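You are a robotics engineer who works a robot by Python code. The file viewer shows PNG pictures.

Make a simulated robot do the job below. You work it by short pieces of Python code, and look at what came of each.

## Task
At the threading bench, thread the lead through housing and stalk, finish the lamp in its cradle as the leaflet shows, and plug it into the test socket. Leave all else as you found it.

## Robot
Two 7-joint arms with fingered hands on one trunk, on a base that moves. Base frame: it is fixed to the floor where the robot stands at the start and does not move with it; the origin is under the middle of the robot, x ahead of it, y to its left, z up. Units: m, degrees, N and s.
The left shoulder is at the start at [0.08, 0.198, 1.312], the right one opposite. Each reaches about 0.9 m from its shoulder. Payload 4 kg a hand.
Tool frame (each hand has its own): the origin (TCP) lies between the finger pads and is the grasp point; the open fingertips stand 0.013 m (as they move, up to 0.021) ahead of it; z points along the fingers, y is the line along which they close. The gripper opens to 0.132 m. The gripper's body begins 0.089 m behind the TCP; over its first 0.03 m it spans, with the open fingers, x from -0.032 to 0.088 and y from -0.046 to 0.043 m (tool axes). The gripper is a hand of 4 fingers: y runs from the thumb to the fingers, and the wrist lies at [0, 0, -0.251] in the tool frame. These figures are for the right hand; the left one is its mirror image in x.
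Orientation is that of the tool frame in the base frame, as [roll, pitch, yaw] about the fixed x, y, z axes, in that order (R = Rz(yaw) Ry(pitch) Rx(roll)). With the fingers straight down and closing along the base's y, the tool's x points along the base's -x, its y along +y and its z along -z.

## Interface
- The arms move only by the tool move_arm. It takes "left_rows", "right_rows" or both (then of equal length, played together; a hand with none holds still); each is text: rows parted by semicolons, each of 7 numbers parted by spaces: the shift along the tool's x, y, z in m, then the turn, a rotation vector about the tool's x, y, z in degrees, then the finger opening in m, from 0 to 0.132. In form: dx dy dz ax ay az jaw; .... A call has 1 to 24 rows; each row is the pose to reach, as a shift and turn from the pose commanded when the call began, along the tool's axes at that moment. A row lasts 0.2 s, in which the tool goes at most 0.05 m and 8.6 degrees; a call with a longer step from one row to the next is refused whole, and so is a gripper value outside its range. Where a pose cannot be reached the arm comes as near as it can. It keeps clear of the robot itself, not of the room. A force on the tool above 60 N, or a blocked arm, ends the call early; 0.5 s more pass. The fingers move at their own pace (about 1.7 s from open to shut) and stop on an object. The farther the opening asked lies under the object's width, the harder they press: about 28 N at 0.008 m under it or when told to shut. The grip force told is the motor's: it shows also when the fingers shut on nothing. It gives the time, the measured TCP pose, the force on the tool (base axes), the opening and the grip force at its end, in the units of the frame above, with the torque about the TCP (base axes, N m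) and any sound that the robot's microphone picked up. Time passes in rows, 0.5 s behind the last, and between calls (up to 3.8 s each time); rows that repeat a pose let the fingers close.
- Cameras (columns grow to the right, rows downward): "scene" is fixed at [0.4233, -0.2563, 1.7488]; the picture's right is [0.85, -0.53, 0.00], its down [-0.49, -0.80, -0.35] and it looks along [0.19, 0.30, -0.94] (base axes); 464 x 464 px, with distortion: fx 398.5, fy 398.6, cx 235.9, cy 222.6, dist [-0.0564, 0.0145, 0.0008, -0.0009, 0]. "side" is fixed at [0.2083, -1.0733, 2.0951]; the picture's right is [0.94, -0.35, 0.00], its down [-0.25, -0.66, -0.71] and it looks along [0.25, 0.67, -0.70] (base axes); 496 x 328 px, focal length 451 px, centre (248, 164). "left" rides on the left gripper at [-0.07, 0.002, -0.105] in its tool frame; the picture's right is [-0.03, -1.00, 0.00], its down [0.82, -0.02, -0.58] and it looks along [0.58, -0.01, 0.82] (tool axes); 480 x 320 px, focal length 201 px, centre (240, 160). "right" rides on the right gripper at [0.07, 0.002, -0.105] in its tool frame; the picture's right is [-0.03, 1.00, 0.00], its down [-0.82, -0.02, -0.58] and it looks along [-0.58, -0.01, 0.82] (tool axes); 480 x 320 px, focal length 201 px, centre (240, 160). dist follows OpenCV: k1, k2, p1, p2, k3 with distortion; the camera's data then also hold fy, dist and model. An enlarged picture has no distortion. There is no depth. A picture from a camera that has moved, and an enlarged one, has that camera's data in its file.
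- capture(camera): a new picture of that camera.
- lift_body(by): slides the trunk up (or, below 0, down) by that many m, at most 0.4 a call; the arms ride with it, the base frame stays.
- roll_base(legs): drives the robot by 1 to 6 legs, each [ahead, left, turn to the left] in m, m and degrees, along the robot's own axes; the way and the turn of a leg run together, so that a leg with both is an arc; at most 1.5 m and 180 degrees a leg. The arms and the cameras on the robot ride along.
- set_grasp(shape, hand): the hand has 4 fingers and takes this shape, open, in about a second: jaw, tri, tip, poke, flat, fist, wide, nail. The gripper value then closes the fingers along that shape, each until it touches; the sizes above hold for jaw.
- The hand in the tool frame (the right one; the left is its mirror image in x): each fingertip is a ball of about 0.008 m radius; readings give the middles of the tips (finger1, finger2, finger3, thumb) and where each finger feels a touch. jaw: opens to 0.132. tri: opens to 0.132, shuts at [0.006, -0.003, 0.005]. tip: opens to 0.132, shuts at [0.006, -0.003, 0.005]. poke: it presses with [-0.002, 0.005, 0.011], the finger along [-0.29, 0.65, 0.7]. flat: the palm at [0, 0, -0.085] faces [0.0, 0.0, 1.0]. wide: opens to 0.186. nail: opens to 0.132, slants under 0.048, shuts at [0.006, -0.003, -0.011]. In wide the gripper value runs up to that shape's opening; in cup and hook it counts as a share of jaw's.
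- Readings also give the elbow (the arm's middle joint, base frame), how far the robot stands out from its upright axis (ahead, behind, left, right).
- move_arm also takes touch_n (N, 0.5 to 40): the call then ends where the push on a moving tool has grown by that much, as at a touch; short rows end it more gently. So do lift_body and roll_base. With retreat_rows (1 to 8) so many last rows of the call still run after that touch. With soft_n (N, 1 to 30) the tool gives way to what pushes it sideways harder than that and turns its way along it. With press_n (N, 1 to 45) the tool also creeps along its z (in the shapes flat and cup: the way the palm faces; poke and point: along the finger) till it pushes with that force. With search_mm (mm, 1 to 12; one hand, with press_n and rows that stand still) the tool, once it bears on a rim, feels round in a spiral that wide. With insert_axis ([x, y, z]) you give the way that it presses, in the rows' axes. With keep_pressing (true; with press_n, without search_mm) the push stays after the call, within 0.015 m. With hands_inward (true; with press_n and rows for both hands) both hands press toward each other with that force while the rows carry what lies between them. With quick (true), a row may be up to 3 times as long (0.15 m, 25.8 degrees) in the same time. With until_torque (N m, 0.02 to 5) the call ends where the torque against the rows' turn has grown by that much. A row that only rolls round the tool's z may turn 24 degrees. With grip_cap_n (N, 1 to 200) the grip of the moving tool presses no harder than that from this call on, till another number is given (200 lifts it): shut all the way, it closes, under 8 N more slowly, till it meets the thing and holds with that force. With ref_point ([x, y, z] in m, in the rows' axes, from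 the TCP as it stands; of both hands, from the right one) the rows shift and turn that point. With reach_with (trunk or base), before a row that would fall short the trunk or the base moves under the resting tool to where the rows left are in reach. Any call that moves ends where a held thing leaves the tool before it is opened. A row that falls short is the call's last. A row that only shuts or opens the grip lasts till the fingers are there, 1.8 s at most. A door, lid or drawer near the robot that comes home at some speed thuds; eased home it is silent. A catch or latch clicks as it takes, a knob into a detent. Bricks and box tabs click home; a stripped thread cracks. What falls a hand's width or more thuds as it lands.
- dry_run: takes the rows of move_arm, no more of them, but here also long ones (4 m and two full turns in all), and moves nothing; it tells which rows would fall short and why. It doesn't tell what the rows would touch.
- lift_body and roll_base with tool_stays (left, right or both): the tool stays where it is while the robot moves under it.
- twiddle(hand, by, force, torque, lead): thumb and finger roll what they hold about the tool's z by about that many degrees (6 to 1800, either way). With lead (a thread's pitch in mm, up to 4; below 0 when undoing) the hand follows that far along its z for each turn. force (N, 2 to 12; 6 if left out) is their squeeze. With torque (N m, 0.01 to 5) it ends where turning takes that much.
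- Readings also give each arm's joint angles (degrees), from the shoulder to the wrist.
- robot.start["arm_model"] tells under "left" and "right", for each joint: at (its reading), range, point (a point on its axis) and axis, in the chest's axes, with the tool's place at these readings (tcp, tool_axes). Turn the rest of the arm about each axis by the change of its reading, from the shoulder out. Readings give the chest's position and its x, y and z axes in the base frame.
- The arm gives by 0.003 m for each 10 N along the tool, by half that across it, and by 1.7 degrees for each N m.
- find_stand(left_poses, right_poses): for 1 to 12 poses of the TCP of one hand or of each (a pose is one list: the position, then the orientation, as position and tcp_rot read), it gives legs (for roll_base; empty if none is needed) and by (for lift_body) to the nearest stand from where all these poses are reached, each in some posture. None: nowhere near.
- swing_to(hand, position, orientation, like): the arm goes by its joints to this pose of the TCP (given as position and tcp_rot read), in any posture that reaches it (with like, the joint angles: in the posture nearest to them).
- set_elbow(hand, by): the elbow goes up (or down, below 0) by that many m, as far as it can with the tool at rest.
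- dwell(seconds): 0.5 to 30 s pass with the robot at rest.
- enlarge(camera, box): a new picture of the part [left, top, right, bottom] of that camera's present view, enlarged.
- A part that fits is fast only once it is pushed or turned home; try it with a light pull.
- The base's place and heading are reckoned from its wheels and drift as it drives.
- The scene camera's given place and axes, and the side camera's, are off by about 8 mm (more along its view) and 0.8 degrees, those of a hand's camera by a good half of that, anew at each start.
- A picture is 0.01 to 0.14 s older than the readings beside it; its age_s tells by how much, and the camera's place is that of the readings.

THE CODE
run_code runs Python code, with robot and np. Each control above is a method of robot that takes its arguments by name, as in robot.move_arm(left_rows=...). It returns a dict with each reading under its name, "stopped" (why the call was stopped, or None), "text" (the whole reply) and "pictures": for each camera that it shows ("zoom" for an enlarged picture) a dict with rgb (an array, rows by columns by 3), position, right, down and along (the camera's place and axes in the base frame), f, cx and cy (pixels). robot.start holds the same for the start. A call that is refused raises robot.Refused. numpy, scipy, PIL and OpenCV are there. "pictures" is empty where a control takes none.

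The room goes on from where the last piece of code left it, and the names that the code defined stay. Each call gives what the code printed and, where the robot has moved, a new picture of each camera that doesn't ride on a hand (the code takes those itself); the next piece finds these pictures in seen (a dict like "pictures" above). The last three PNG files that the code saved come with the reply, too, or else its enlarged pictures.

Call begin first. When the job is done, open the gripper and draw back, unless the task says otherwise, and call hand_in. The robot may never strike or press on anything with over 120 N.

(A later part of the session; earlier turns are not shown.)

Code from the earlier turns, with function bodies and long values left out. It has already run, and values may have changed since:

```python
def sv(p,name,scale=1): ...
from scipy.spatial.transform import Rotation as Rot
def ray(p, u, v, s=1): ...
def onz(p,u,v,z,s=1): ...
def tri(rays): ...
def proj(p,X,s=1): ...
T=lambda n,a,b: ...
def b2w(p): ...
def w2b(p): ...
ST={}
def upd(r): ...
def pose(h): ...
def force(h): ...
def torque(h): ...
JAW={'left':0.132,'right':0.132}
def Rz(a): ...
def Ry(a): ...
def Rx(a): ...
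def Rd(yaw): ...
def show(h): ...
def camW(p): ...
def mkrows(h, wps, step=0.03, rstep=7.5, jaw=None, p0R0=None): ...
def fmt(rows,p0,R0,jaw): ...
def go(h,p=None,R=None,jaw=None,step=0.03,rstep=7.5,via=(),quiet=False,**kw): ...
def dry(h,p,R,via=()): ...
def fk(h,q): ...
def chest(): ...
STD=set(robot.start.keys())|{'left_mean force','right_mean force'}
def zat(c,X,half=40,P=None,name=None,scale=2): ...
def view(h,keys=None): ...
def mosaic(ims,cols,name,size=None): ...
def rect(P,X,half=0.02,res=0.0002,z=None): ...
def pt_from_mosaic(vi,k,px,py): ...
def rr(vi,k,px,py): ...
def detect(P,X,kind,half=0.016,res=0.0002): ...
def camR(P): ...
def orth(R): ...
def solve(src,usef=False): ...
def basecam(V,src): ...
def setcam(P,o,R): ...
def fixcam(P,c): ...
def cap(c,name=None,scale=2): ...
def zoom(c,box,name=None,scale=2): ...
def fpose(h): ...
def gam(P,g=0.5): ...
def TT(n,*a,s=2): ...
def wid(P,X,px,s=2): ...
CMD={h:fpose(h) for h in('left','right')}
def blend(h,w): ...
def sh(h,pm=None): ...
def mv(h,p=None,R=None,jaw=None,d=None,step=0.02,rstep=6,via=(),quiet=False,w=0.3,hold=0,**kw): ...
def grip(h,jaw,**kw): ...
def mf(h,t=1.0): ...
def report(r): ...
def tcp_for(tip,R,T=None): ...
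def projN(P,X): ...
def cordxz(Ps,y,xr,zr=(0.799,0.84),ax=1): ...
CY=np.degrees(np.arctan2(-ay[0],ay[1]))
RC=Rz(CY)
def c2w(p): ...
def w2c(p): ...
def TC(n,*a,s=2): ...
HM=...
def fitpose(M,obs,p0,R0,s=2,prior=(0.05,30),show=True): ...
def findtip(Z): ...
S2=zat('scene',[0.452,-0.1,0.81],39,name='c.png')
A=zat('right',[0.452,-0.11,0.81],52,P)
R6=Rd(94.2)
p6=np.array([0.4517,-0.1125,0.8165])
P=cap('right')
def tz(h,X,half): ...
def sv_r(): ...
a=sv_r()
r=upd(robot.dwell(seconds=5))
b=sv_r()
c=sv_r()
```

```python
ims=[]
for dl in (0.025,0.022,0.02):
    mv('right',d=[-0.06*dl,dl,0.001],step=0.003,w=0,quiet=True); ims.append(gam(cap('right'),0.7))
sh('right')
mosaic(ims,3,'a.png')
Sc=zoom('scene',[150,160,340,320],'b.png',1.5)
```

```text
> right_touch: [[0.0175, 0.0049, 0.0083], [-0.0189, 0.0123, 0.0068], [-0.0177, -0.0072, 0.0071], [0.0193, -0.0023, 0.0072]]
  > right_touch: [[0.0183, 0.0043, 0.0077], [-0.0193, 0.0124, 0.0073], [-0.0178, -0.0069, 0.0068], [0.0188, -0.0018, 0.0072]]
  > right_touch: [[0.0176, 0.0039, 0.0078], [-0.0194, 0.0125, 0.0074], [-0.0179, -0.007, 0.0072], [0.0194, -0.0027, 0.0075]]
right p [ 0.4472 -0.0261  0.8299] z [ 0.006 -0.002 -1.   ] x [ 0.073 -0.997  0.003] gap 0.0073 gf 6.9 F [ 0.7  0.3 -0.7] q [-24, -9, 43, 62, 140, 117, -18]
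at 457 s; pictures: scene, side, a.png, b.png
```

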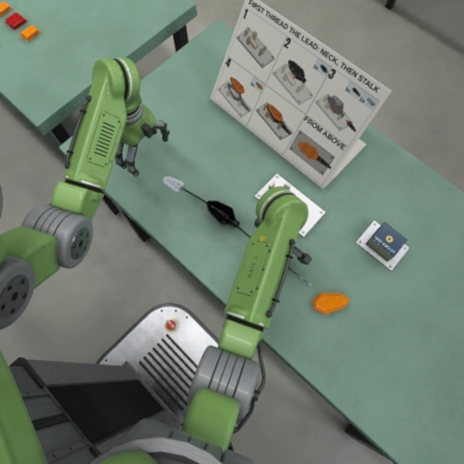

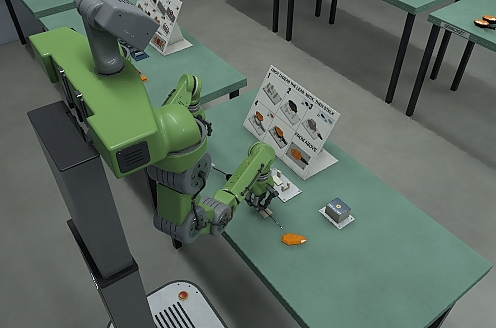

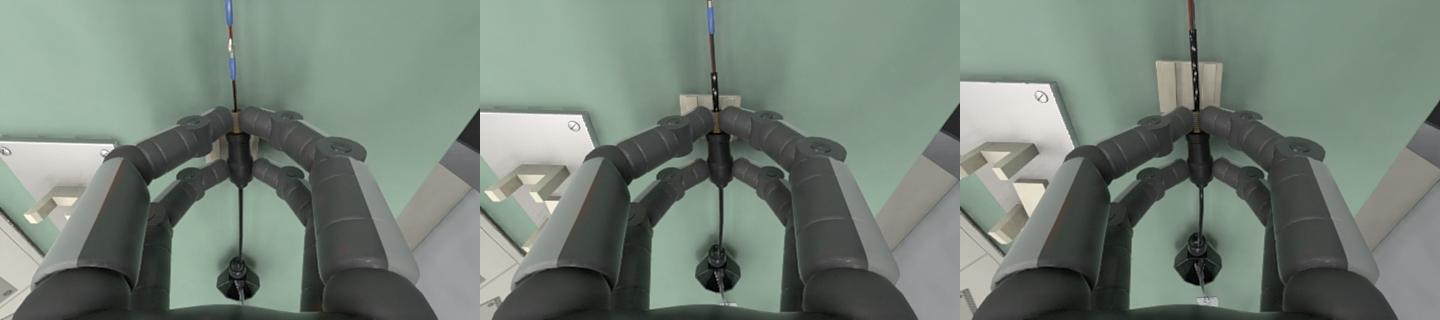

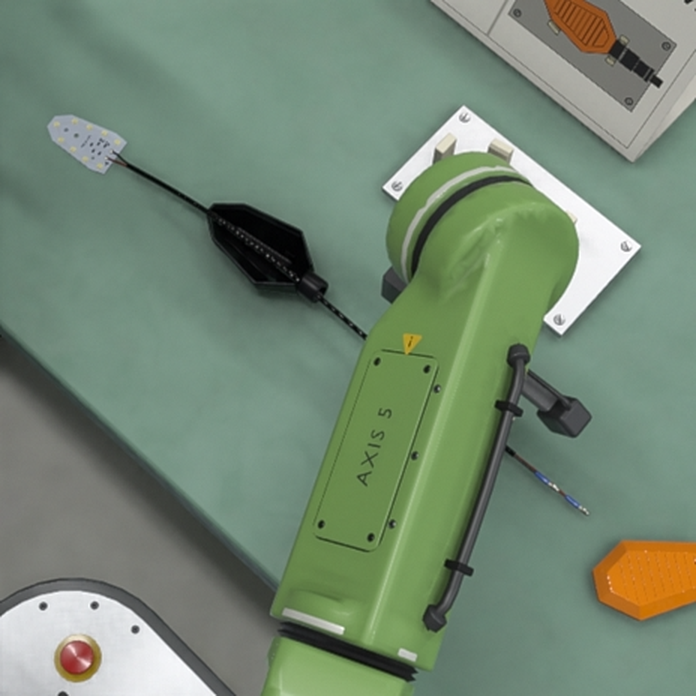

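```python
mv('left',[0.43,0.16,0.885],Rz(5)@Rx(-7)@Rd(90),jaw=0.08,step=0.02)
P=cap('left'); A=zat('left',[0.435,0.115,0.825],60,P); sv(gam(A,0.6),'a.png',2)
Sc=zat('scene',[0.435,0.115,0.825],39); sv(gam(Sc,0.6),'b.png',1.5)
def dry2(L=None,Rr=None):
    kw={}
    for h,W in(('left',L),('right',Rr)):
        if W: kw[h+'_rows']=fmt([(np.array(a,float),b) for a,b in W],*CMD[h],JAW[h])
    r=robot.dry_run(**kw); print([l for l in r['text'].split('\n') if 'fingertips' not in l])
dry2([([0.435,0.116,0.826],Rz(5)@Rx(-7)@Rd(90))])
dry2([([0.435,0.116,0.826],Rz(5)@Rx(-7)@Rd(90)),([0.435,0.116,0.87],Rd(91.4)),([0.58,0.116,0.87],Rd(91.4)),([0.58,0.023,0.87],Rd(91.4)),([0.58,0.023,0.838],Rd(91.4))],
     [([0.447,-0.026,0.83],Rd(94)),([0.447,-0.026,0.87],Rd(91.4)),([0.584,-0.026,0.87],Rd(91.4)),([0.584,-0.119,0.87],Rd(91.4)),([0.584,-0.119,0.838],Rd(91.4))])
```

```text
> right_touch: [[0.0181, 0.004, 0.0078], [-0.0194, 0.0116, 0.0073], [-0.0178, -0.007, 0.0064], [0.0191, -0.0017, 0.0067]]
left p [0.4298 0.1599 0.885 ] z [ 0.015 -0.119 -0.993] x [ 0.088 -0.989  0.12 ] gap 0.0802 gf 0.0 F [-0.4 -0.6  0.1] q [-1, -19, 43, 83, 135, 136, -42]
['every row is in reach']
['every row is in reach']
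at 460 s; pictures: scene, side, a.png, b.png
```

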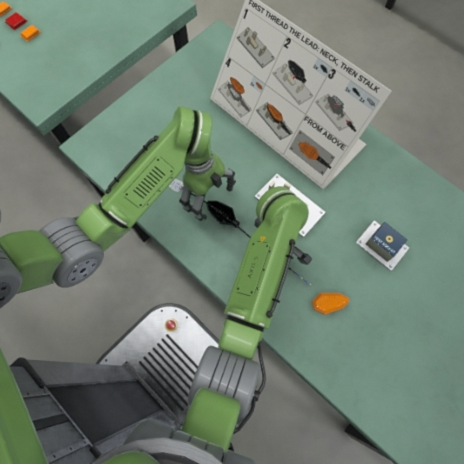

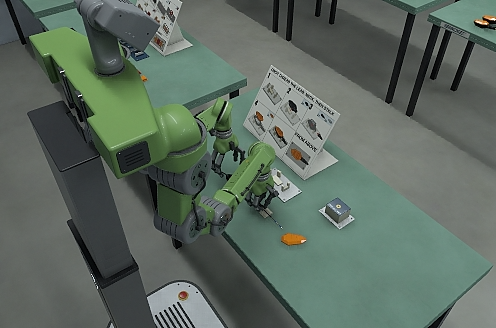

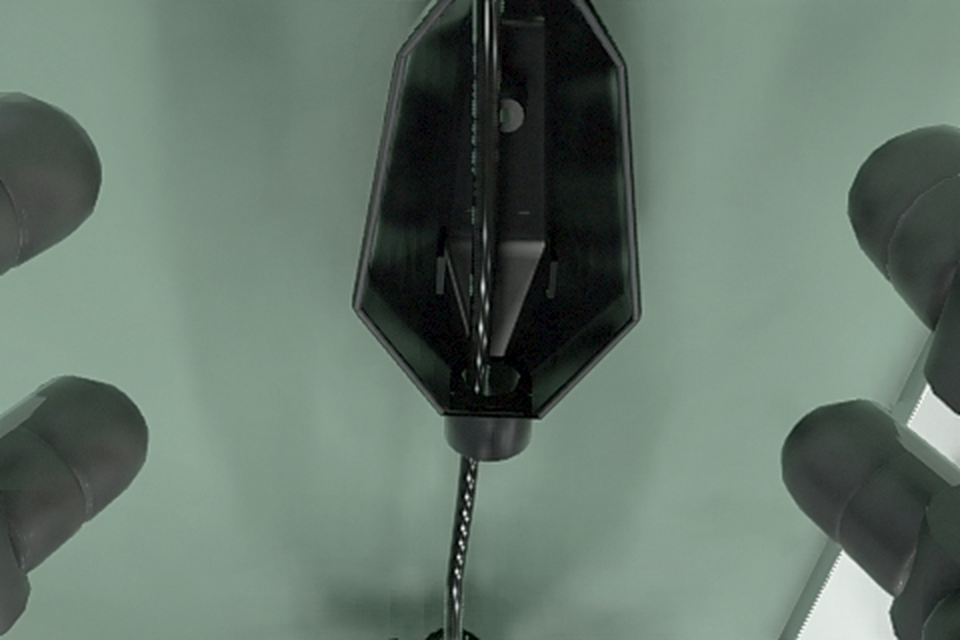

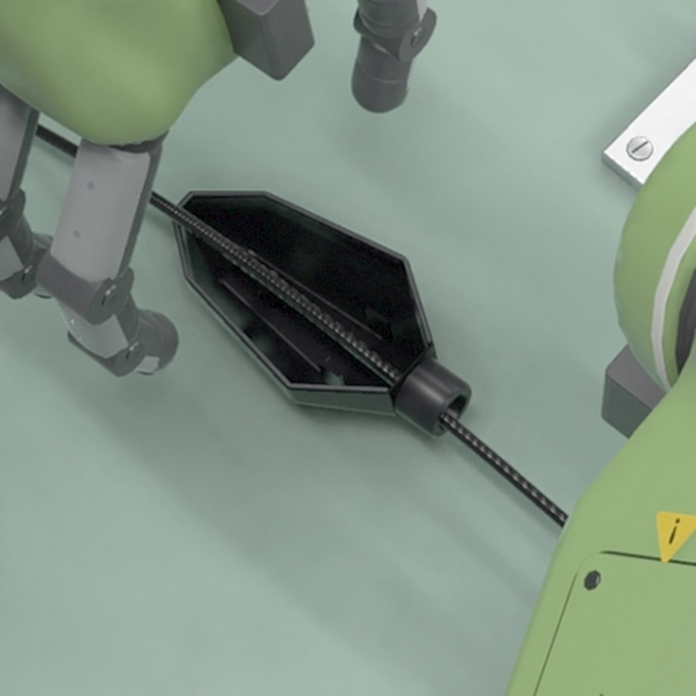

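```python
q=2/1.5
Hp,HR=fitpose(HM,[('wn',A,353,306),('wf',A,640,320),('rn',A,441,416),('rf',A,541,418),('fn',A,396,54),('ff',A,625,63),('boss',A,506,115),('wn',Sc,290*q,386*q),('wf',Sc,407*q,256*q),('ff',Sc,267*q,191*q),('fn',Sc,185*q,277*q)],np.array([0.435,0.115,0.827]),Rx(-7.1))
S=cap('scene')
for z in (1.06,1.09,1.12): print(z,onz(S,281,212,z),onz(S,262,196,z))
for h in ('left','right'):
    p,R,pts=fk(h,ST[h+'_joint angles']); c,Rc=chest(); print(h,Rc@pts[5]+c,'elbow',Rc@pts[3]+c)
Z=zoom('side',[190,85,310,235],'a.png')
```

```text
pose [0.4382 0.1198 0.8277] zxy [ 4.1 -7.2  0.3] res [0.4 0.5 0.1 0.5 0.7 0.5 0.4 0.9 0.8 0.8 0.1]
1.06 [ 0.4529 -0.0179  1.06  ] [0.4523 0.0301 1.06  ]
1.09 [ 0.4416 -0.0236  1.09  ] [0.441  0.0223 1.09  ]
1.12 [ 0.4303 -0.0293  1.12  ] [0.4298 0.0146 1.12  ]
left [0.4269 0.1896 1.1356] elbow [0.1258 0.1976 1.0747]
right [ 0.4456 -0.0262  1.0818] elbow [ 0.1672 -0.1559  1.086 ]
at 460 s; pictures: a.png
```

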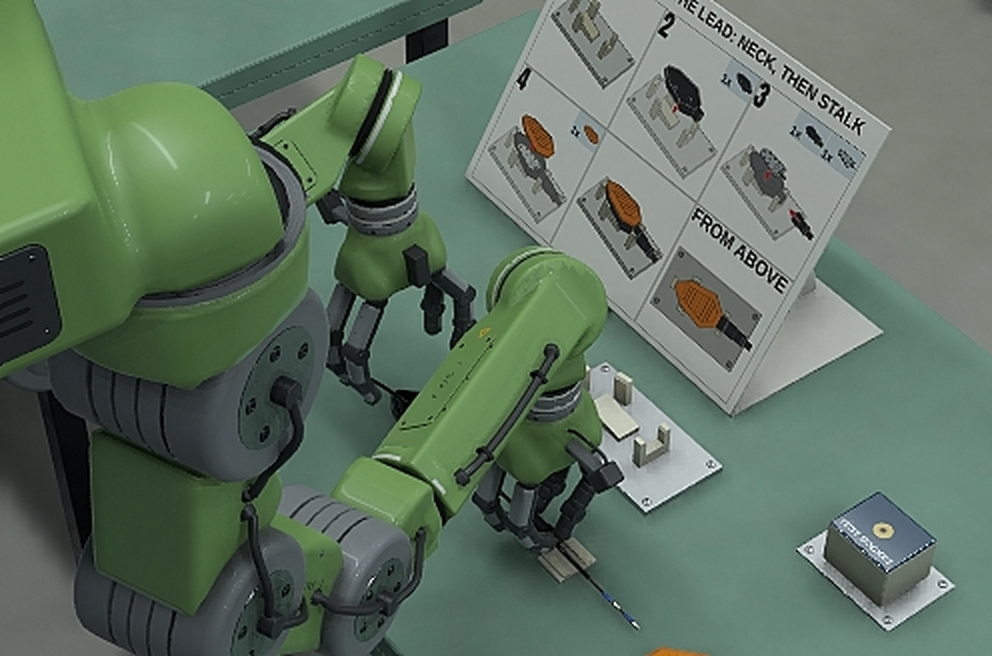

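```python
def report(r):
    if r.get('stopped'): print('STOPPED:',r['stopped'][:110])
    for l in r['text'].split('\n'):
        k=l.split(':')[0]
        if k not in STD and l.strip() and 'joints allow' not in k and not l.startswith('stopped in') and '_touch' not in k: print('  >',l)
    for h in('left','right'): ST[h+'_touch']=r.get(h+'_touch')
def tc(h): print(h,'touch',ST.get(h+'_touch'),'\n   tips',ST[h+'_fingertips'],'gf',ST[h+'_finger_force'])
HR=Rz(4.1)@Rx(-7.2); Rg=HR@Rd(90); pg=Hp+HR@np.array([0,-0.0005,-0.001])
mv('left',pg+[0,0,0.04],Rg,jaw=0.068,step=0.012,quiet=True)
mv('left',pg,Rg,step=0.006)
r=grip('left',0.0,hold=10,grip_cap_n=7); tc('left'); tc('right')
P=cap('left'); A=zat('left',Hp+[0,0.01,0],100,P); sv(gam(A,0.6),'a.png',2)
```

```text
left p [0.4374 0.1198 0.8272] z [ 0.011 -0.126 -0.992] x [ 0.072 -0.989  0.127] gap 0.0672 gf 0.1 F [-0.6 -0.4 -0.3] q [-7, -13, 32, 80, 145, 121, -28]
left p [0.4372 0.1197 0.8269] z [ 0.012 -0.126 -0.992] x [ 0.071 -0.989  0.127] gap 0.0354 gf 6.5 F [-0.9 -0.4 -1.4] q [-7, -13, 32, 80, 145, 121, -28]
left touch [[-0.0173, 0.0233, 0.005], [0.0148, 0.0171, 0.0053], [0.0144, -0.0162, 0.005], [-0.0182, -0.0222, 0.0047]] 
   tips [[-0.0176, 0.029, 0.0055], [0.0177, 0.0208, 0.0047], [0.0186, -0.0201, 0.0049], [-0.0194, -0.0281, 0.0045]] gf 6.5
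right touch [[0.0177, 0.0042, 0.0083], [-0.0193, 0.0119, 0.0071], [-0.0173, -0.0069, 0.0069], [0.0192, -0.0025, 0.0072]] 
   tips [[0.0177, 0.0096, 0.0045], [-0.0173, 0.0159, 0.005], [-0.0181, -0.0115, 0.0042], [0.0183, -0.0078, 0.0041]] gf 7.1
at 466 s; pictures: scene, side, a.png
```

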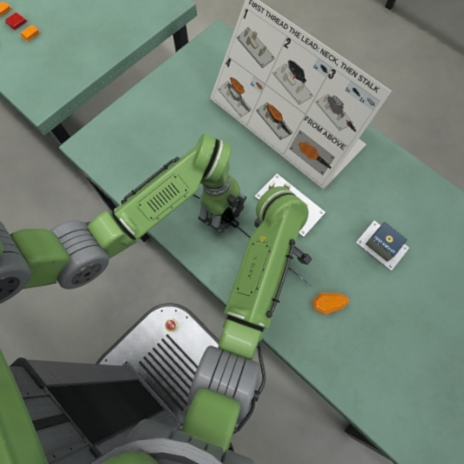

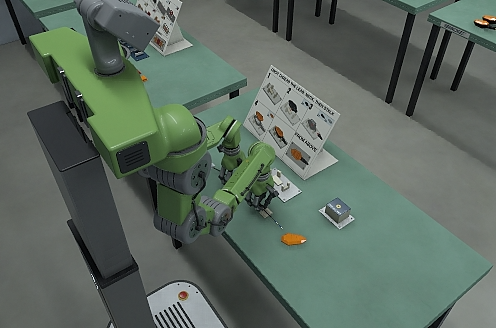

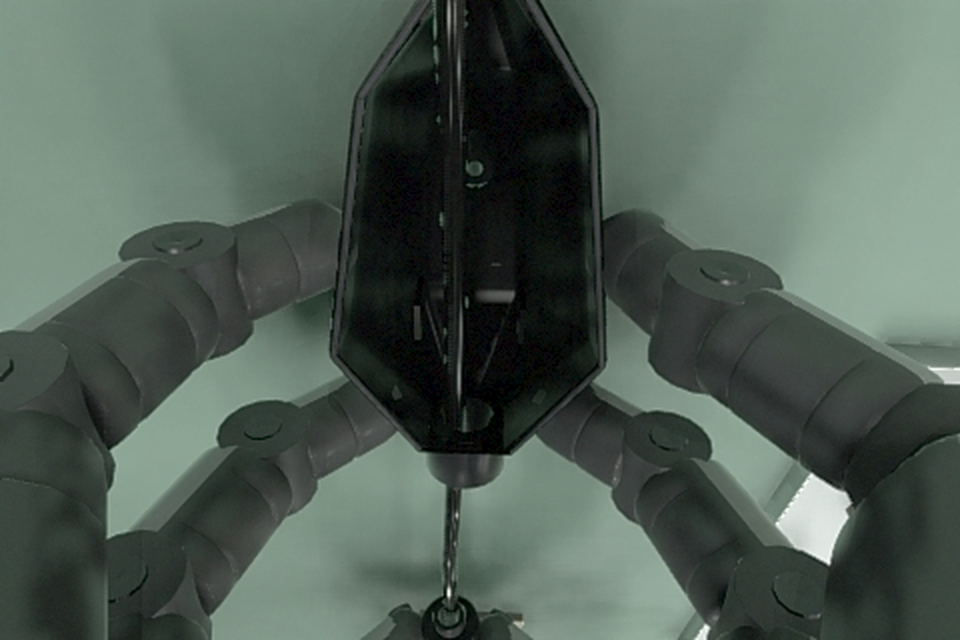

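```python
def mv2(L,Rr,step=0.006,rstep=2,w=0.2,quiet=False,**kw):
    T={'left':L,'right':Rr}; n=1
    for h,(p,R) in T.items(): n=max(n,len(mkrows(h,[(p,R)],step,rstep,p0R0=CMD[h])))
    rows={}
    for h,(p,R) in T.items():
        p0,R0=CMD[h]; rv=Rot.from_matrix(R0.T@R).as_rotvec()
        rows[h]=[(p0+(np.array(p)-p0)*i/n,R0@Rot.from_rotvec(rv*i/n).as_matrix()) for i in range(1,n+1)]
    bad=False
    for i in range(0,n,24):
        r=upd(robot.move_arm(**{h+'_rows':fmt(rows[h][i:i+24],*CMD[h],JAW[h]) for h in T},**kw)); report(r)
        if r['stopped'] or 'out of reach' in r['text']: bad=True; break
        for h in T: CMD[h]=rows[h][i:i+24][-1]
    for h in T:
        pm=blend(h,1 if bad else w)
        if not quiet: sh(h,pm)
    r['bad']=bad; return r
mv2(([0.4375,0.119,0.85],Rz(4)@Rx(-2)@Rd(90)),([0.447,-0.026,0.851],Rd(94)))
a=zoom('scene',[150,160,340,320]); a2=zoom('side',[195,135,305,245])
mv2(([0.4375,0.119,0.871],Rd(93)),([0.4455,-0.026,0.8715],Rd(93)))
b=zoom('scene',[150,160,340,320]); b2=zoom('side',[195,135,305,245])
mosaic([a,b,a2,b2],2,'a.png'); tc('left'); tc('right')
```

```text
left p [0.4365 0.1189 0.8497] z [ 0.006 -0.038 -0.999] x [ 0.073 -0.997  0.039] gap 0.0354 gf 7.1 F [-0.3  0.2  0.2] q [-11, -14, 36, 80, 136, 128, -30]
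right p [ 0.4482 -0.0258  0.85  ] z [-0.001  0.005 -1.   ] x [ 0.073 -0.997 -0.005] gap 0.0073 gf 5.3 F [-0.1 -0.4 -1.3] q [-24, -10, 46, 62, 138, 122, -21]
STOPPED: stopped in row 4 (right hand): the held thing left the tool; the commanded pose is now the measured one
left p [0.4375 0.1189 0.8698] z [ 0.003  0.    -1.   ] x [ 0.05  -0.999 -0.   ] gap 0.0354 gf 6.5 F [-0.1  0.5  0.3] q [-12, -14, 41, 79, 130, 134, -34]
right p [ 0.4467 -0.0269  0.8699] z [-0.002  0.004 -1.   ] x [ 0.055 -0.998 -0.004] gap 0.0066 gf 6.9 F [-0.4  0.1 -0.8] q [-24, -11, 49, 63, 135, 126, -23]
left touch [[-0.017, 0.0232, 0.0057], [0.0148, 0.0165, 0.005], [0.0152, -0.0165, 0.0052], [-0.0178, -0.022, 0.0052]] 
   tips [[-0.0176, 0.029, 0.0055], [0.0177, 0.0208, 0.0047], [0.0186, -0.0201, 0.0049], [-0.0194, -0.0281, 0.0045]] gf 6.5
right touch [None, [-0.0187, 0.0098, 0.0057], [-0.0184, -0.0077, 0.0078], None] 
   tips [[0.0186, 0.0062, 0.0027], [-0.0182, 0.0153, 0.0056], [-0.0184, -0.0133, 0.0053], [0.0195, -0.0065, 0.0025]] gf 6.9
at 472 s; pictures: scene, side, a.png
```

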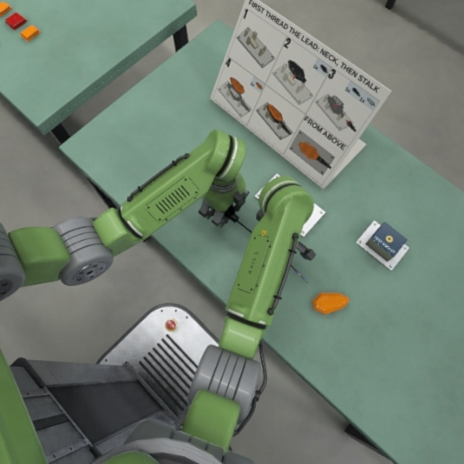

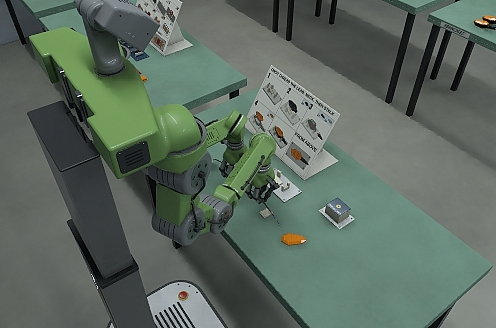

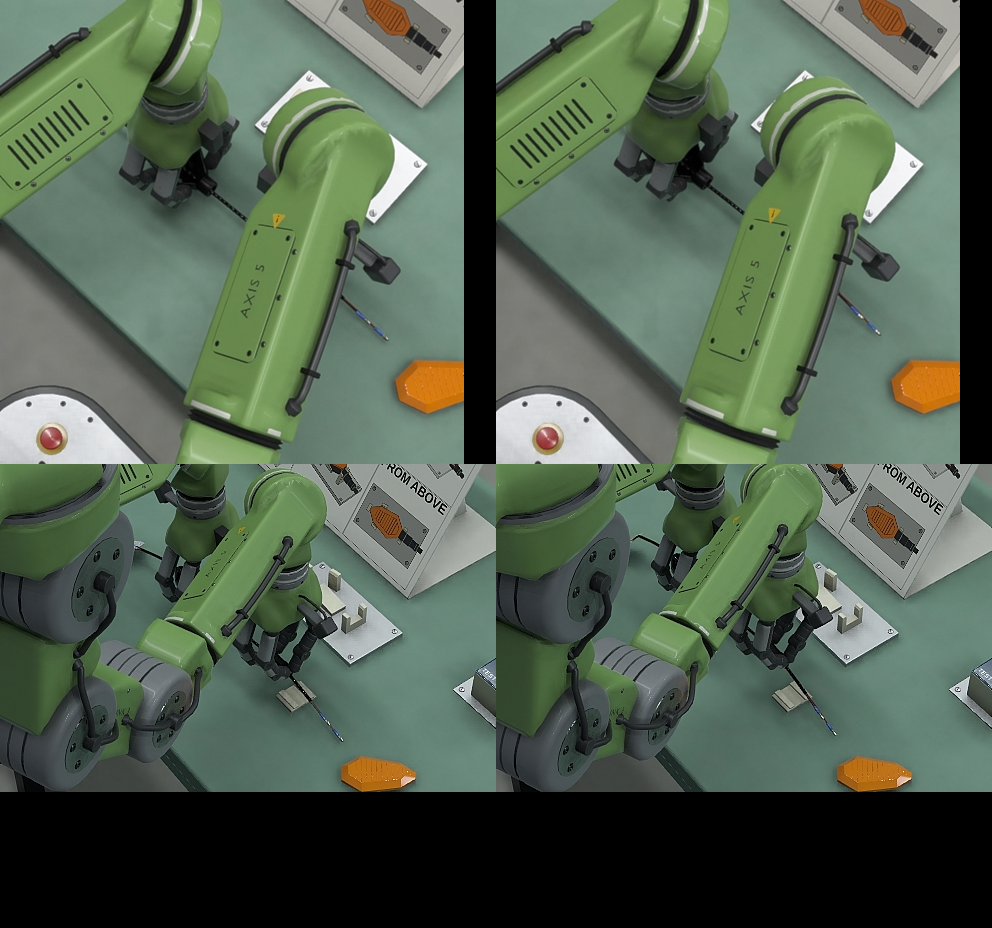

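```python
a=cap('right'); b=cap('left'); c=zoom('side',[200,135,245,180]); d=zoom('side',[235,175,295,235])
mosaic([gam(a,0.7),gam(b,0.7),gam(c,0.7),gam(d,0.7)],2,'a.png',(720,480))
```

```text
at 475 s; pictures: a.png
```

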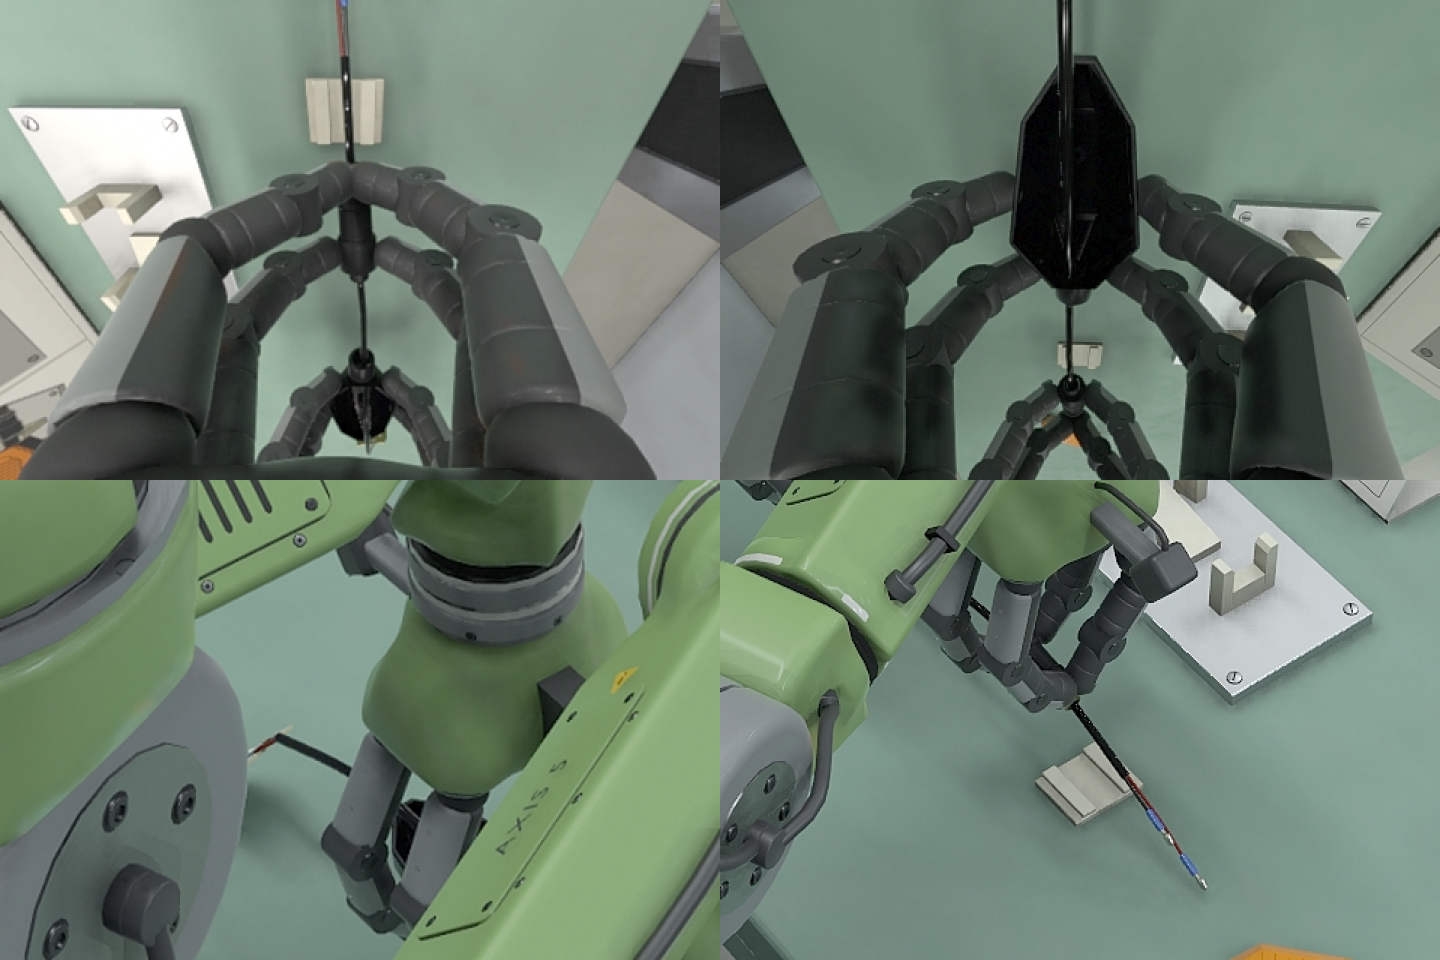

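```python
ims=[]
for dx,dy in ((0.05,-0.012),(0.05,-0.012),(0.043,-0.008)):
    r=mv2((CMD['left'][0]+[dx,dy,0],Rd(92)),(CMD['right'][0]+[dx-0.001,dy,0],Rd(92)),step=0.005,quiet=True)
    ims+=[zoom('side',[205,135,325,245])]
    if r['bad']: break
sh('left'); sh('right'); tc('right')
mosaic(ims,3,'a.png')
zoom('scene',[170,130,370,330],'b.png',1.5);
```

```text
left p [0.581  0.0855 0.8695] z [-0. -0. -1.] x [ 0.032 -0.999  0.   ] gap 0.0356 gf 6.7 F [-0.   0.7 -0.3] q [-12, 21, 24, 51, 139, 119, -26]
right p [ 0.5867 -0.0596  0.8697] z [-0.002 -0.002 -1.   ] x [ 0.037 -0.999  0.002] gap 0.0067 gf 6.7 F [-0.4  0.8  0.2] q [-15, 21, 31, 40, 142, 114, -24]
right touch [None, [-0.0192, 0.0107, 0.006], [-0.0188, -0.0087, 0.0077], None] 
   tips [[0.0186, 0.0062, 0.0027], [-0.0182, 0.0153, 0.0056], [-0.0184, -0.0133, 0.0053], [0.0195, -0.0065, 0.0025]] gf 6.7
at 493 s; pictures: scene, side, a.png, b.png
```

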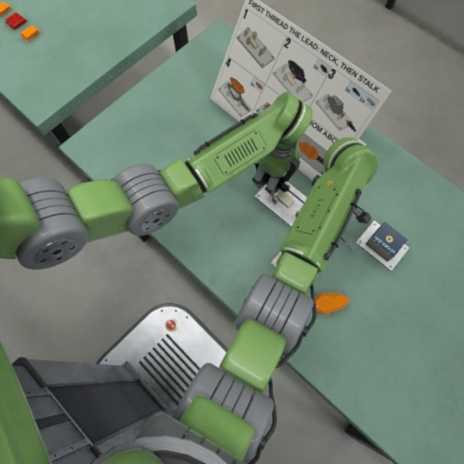

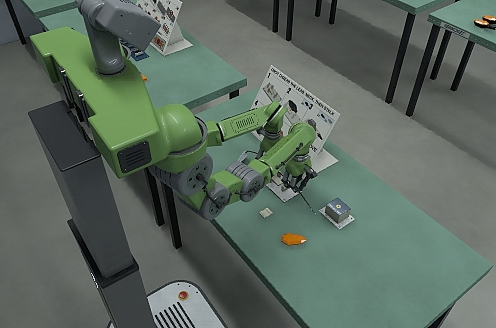

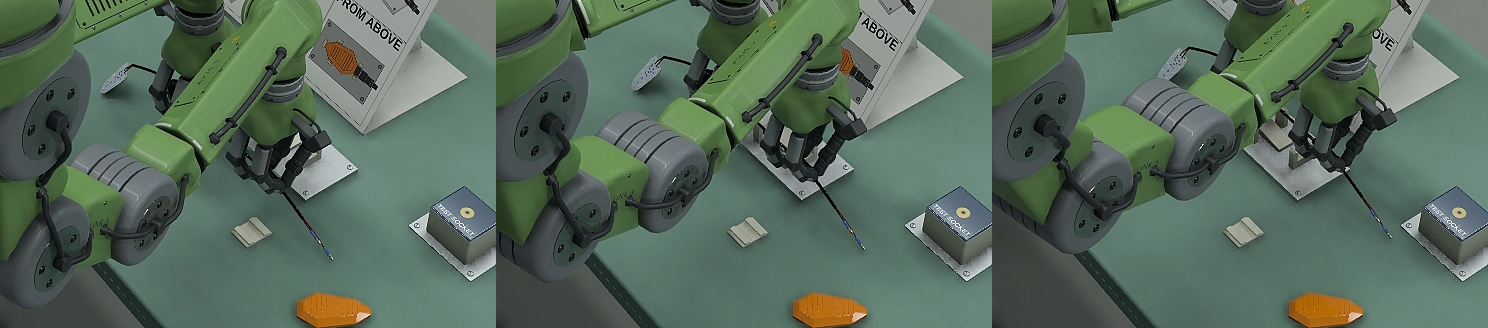

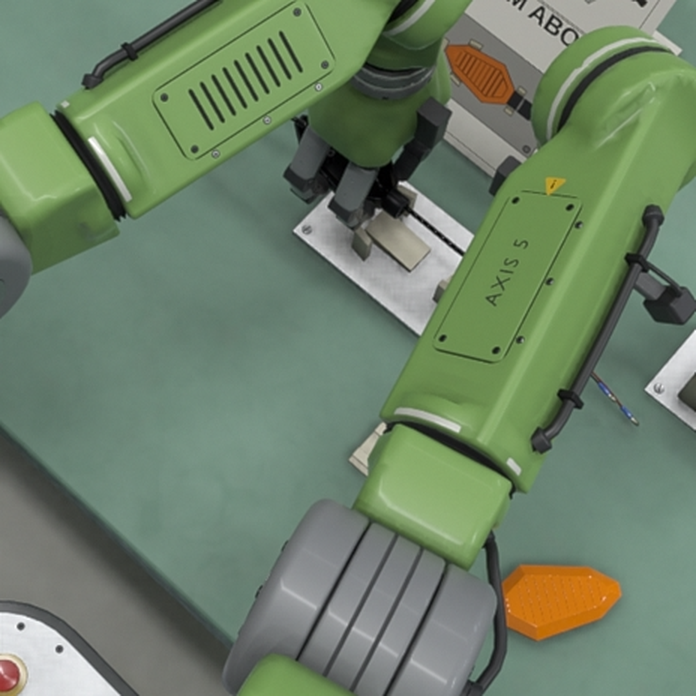

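```python
tgt=c2w([-0.0008,-0.0052,0.87]); print(tgt)
dd=tgt-CMD['left'][0]
r=mv2((tgt,Rd(90+CY)),(CMD['right'][0]+dd+[-0.002,0,0],Rd(90+CY)),step=0.005)
P=cap('left'); A=zoom('left',[75,5,405,225]); sv(gam(A,0.6),'a.png',2)
zoom('side',[235,135,325,235],'b.png',1.5); tc('right')
```

```text
[0.58   0.0232 0.87  ]
left p [0.581  0.0221 0.8692] z [-0.001 -0.    -1.   ] x [ 0.031 -1.     0.   ] gap 0.0361 gf 7.3 F [ 0.   0.9 -0.4] q [-19, 26, 20, 48, 141, 116, -17]
right p [ 0.5842 -0.1219  0.8706] z [ 0.001  0.002 -1.   ] x [ 0.023 -1.    -0.002] gap 0.0067 gf 6.8 F [0.2 0.1 0.9] q [-8, 15, 35, 43, 141, 116, -31]
right touch [None, [-0.0185, 0.0094, 0.0058], [-0.0184, -0.0078, 0.0079], None] 
   tips [[0.0186, 0.0062, 0.0027], [-0.0182, 0.0153, 0.0056], [-0.0184, -0.0133, 0.0053], [0.0195, -0.0065, 0.0025]] gf 6.8
at 501 s; pictures: scene, side, a.png, b.png
```

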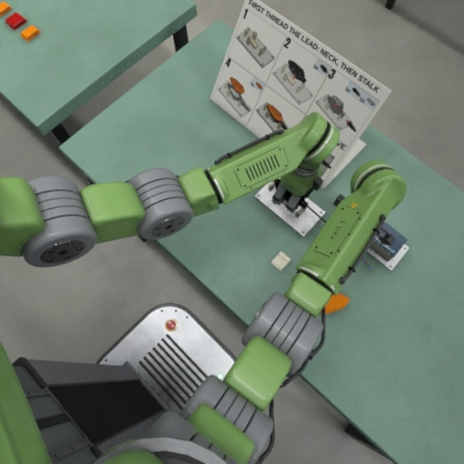

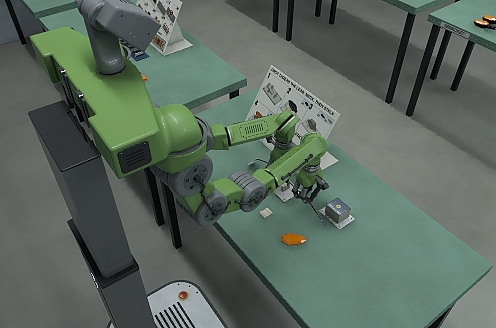

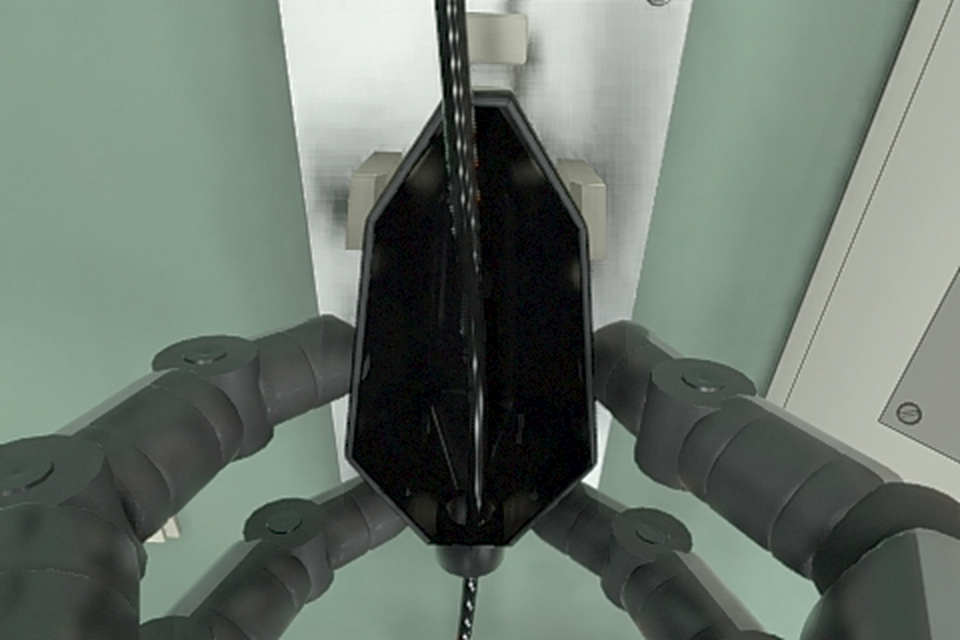

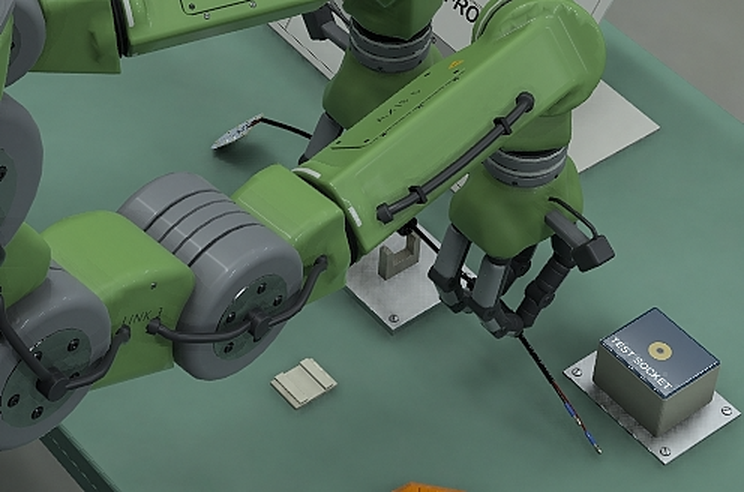

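```python
pt,Rt=A['tool']
Hp,HR=fitpose(HM,[('wn',A,345,458),('wf',A,597,461),('rn',A,429,546),('rf',A,510,547),('fn',A,365,222),('ff',A,587,224),('tf',A,511,90)],pt+[0,0,0.001],Rt@Rd(90).T,prior=(0.003,3))
print('in tool',Rt.T@(Hp-pt),'cradle',w2c(Hp))
for n,uv,z in [('end far in',(526,64),0.835),('side near out rear',(346,249),0.8367),('side far out rear',(604,260),0.8367),('side far out front',(607,185),0.8367)]: print(n,w2c(onz(A,*uv,z,2)))
for k in('tf','rf','wf','wn','neck'): print(k,w2c(Hp+HR@np.array(HM[k])))
```

```text
pose [0.5812 0.0229 0.8705] zxy [ 2.  -0.8  1.4] res [0.3 0.2 0.6 0.7 0.4 0.2 0.3]
in tool [-0.0008 -0.0002 -0.0013] cradle [ 0.0003 -0.0055  0.8705]
end far in [0.0079 0.0601 0.835 ]
side near out rear [-0.0286  0.0253  0.8367]
side far out rear [0.0277 0.0251 0.8367]
side far out front [0.0259 0.0402 0.8367]
tf [0.0042 0.0579 0.8695]
rf [ 0.0103 -0.029   0.8706]
wf [ 0.0259 -0.0053  0.8699]
wn [-0.0252 -0.0058  0.8712]
neck [ 0.0005 -0.044   0.8616]
at 501 s; pictures: none, as the robot has not moved
```

```python
RL=Rz(-0.4)@CMD['left'][1]
r=mv2((CMD['left'][0]+[-0.0005,0,-0.022],RL),(CMD['right'][0]+[0,0,-0.022],CMD['right'][1]),step=0.003,w=0)
a=zoom('left',[75,5,405,225])
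r=mv2((CMD['left'][0]+[0,0,-0.014],RL),(CMD['right'][0]+[0,0,-0.012],CMD['right'][1]),step=0.001,w=0,touch_n=2.5)
b=zoom('left',[75,5,405,225]); tc('left'); tc('right')
mosaic([gam(a,0.6),gam(b,0.6)],2,'a.png',(720,480))
```

```text
left p [0.5798 0.023  0.8476] z [-0.003  0.001 -1.   ] x [ 0.024 -1.    -0.001] gap 0.0356 gf 7.6 F [ 0.1  0.2 -0.5] q [-19, 28, 16, 46, 143, 111, -15]
right p [ 0.5838 -0.121   0.8478] z [ 0.001  0.002 -1.   ] x [ 0.023 -1.    -0.002] gap 0.0067 gf 6.9 F [0.1 0.1 0. ] q [-8, 17, 31, 42, 143, 111, -29]
STOPPED: stopped in row 12 (left hand): the force on the tool changed by as much as was asked; the commanded pose now l
left p [0.5804 0.0226 0.84  ] z [-0.003  0.002 -1.   ] x [ 0.023 -1.    -0.002] gap 0.0368 gf 5.6 F [-0.   1.1  1.4] q [-19, 28, 15, 45, 144, 109, -14]
right p [ 0.5837 -0.122   0.8411] z [ 0.     0.002 -1.   ] x [ 0.022 -1.    -0.002] gap 0.0067 gf 6.5 F [0.4 0.2 0.2] q [-8, 18, 30, 42, 144, 110, -28]
left touch [[-0.0168, 0.0226, 0.0047], [0.0148, 0.017, 0.0048], [0.0157, -0.016, 0.0046], [-0.0178, -0.0219, 0.0052]] 
   tips [[-0.0176, 0.029, 0.0055], [0.0177, 0.0208, 0.0047], [0.0187, -0.0197, 0.005], [-0.019, -0.0275, 0.0049]] gf 5.6
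right touch [None, [-0.0187, 0.0105, 0.006], [-0.019, -0.0086, 0.0081], None] 
   tips [[0.0186, 0.0062, 0.0027], [-0.0182, 0.0153, 0.0056], [-0.0184, -0.0133, 0.0053], [0.0195, -0.0065, 0.0025]] gf 6.5
at 512 s; pictures: scene, side, a.png
```

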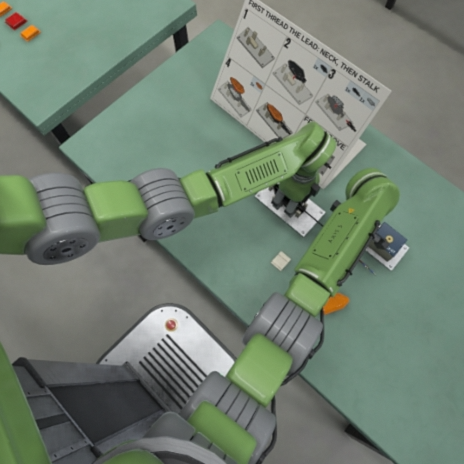

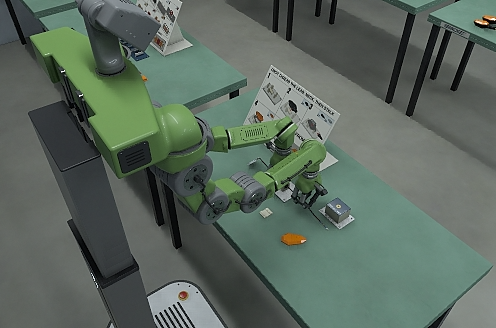

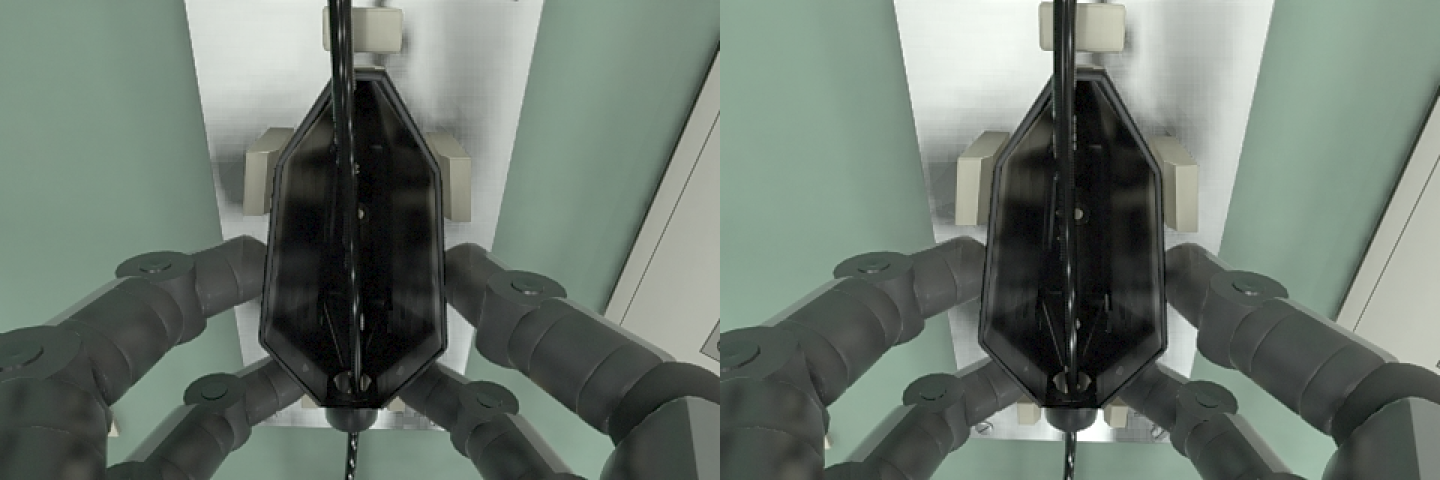

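```python
r=mv('left',d=[0,0,-0.005],step=0.001,touch_n=6); tc('left')
grip('left',0.062,hold=3)
mv('left',d=[0,0,0.05],step=0.008,quiet=True)
P=cap('left'); A=zat('left',c2w([0,0.0,0.835]),75,P); sv(gam(A,0.6),'a.png',2)
Pr=cap('right'); B=zat('right',c2w([0,-0.06,0.83]),60,Pr); sv(gam(B,0.6),'b.png',2)
```

```text
STOPPED: stopped in row 5 (left hand): the force on the tool changed by as much as was asked; the commanded pose now li
left p [0.5809 0.0232 0.8397] z [-0.003  0.001 -1.   ] x [ 0.024 -1.    -0.001] gap 0.0362 gf 6.9 F [-0.3 -1.4  0.9] q [-19, 29, 15, 45, 144, 109, -14]
left touch [[-0.017, 0.023, 0.0045], [0.0151, 0.0153, 0.005], [0.0154, -0.0146, 0.0052], [-0.0174, -0.0225, 0.0058]] 
   tips [[-0.018, 0.0284, 0.0053], [0.0177, 0.0208, 0.0047], [0.0187, -0.0197, 0.005], [-0.0184, -0.0271, 0.0048]] gf 6.9
left p [0.5794 0.0234 0.8384] z [-0.003  0.    -1.   ] x [ 0.023 -1.    -0.001] gap 0.0613 gf 0.2 F [-0.5  1.   0. ] q [-19, 28, 15, 45, 144, 109, -14]
at 524 s; pictures: scene, side, a.png, b.png
```

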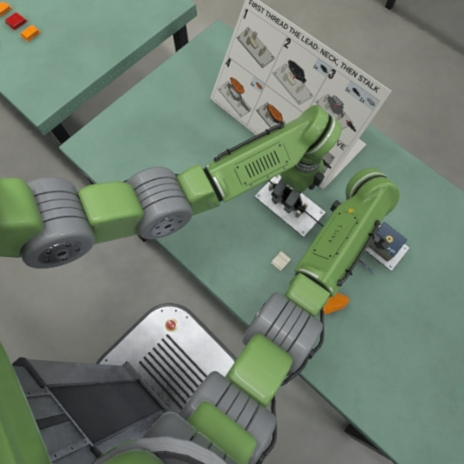

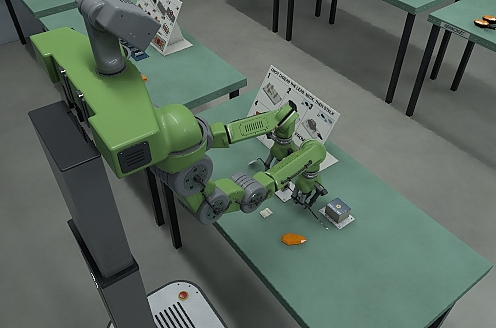

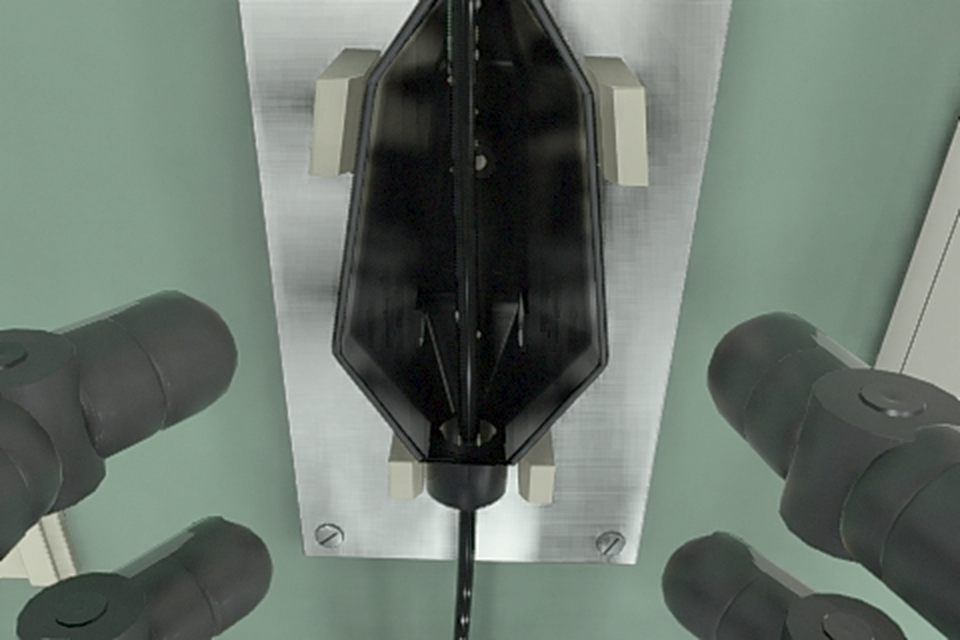

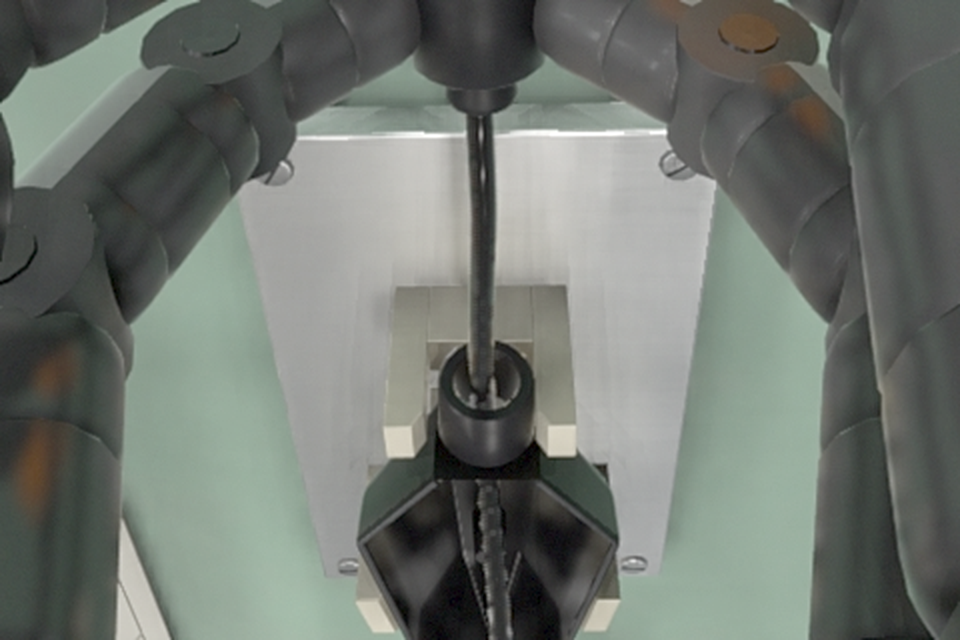

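```python
Hp,HR=fitpose(HM,[('wn',A,332,352),('wf',A,608,363),('rn',A,419,463),('rf',A,516,464),('fn',A,366,80),('ff',A,592,91),('wf',B,358,542),('wn',B,619,543),('rf',B,435,478),('rn',B,539,478),('neck',B,486,379)],c2w([0,-0.005,0.839]),RC)
print(w2c(Hp),w2c(Hp+HR@np.array(HM['neck'])))
TC('U top',(A,388,498),(B,575,426)); 
S1=zat('left',[0.584,-0.095,0.83],27,P); sv(gam(S1,0.6),'a.png',2)
S2=zat('right',[0.584,-0.115,0.83],50,Pr); sv(gam(S2,0.6),'b.png',2)
```

```text
pose [0.5799 0.0234 0.841 ] zxy [1.2 0.7 0.4] res [0.5 0.6 0.7 0.5 0.5 0.1 0.5 0.7 0.2 0.7 0.7]
[-0.001 -0.005  0.841] [-0.0012 -0.0432  0.831 ]
U top [-0.0175 -0.04    0.8379] [0.9 0.9]
at 527 s; pictures: a.png, b.png
```

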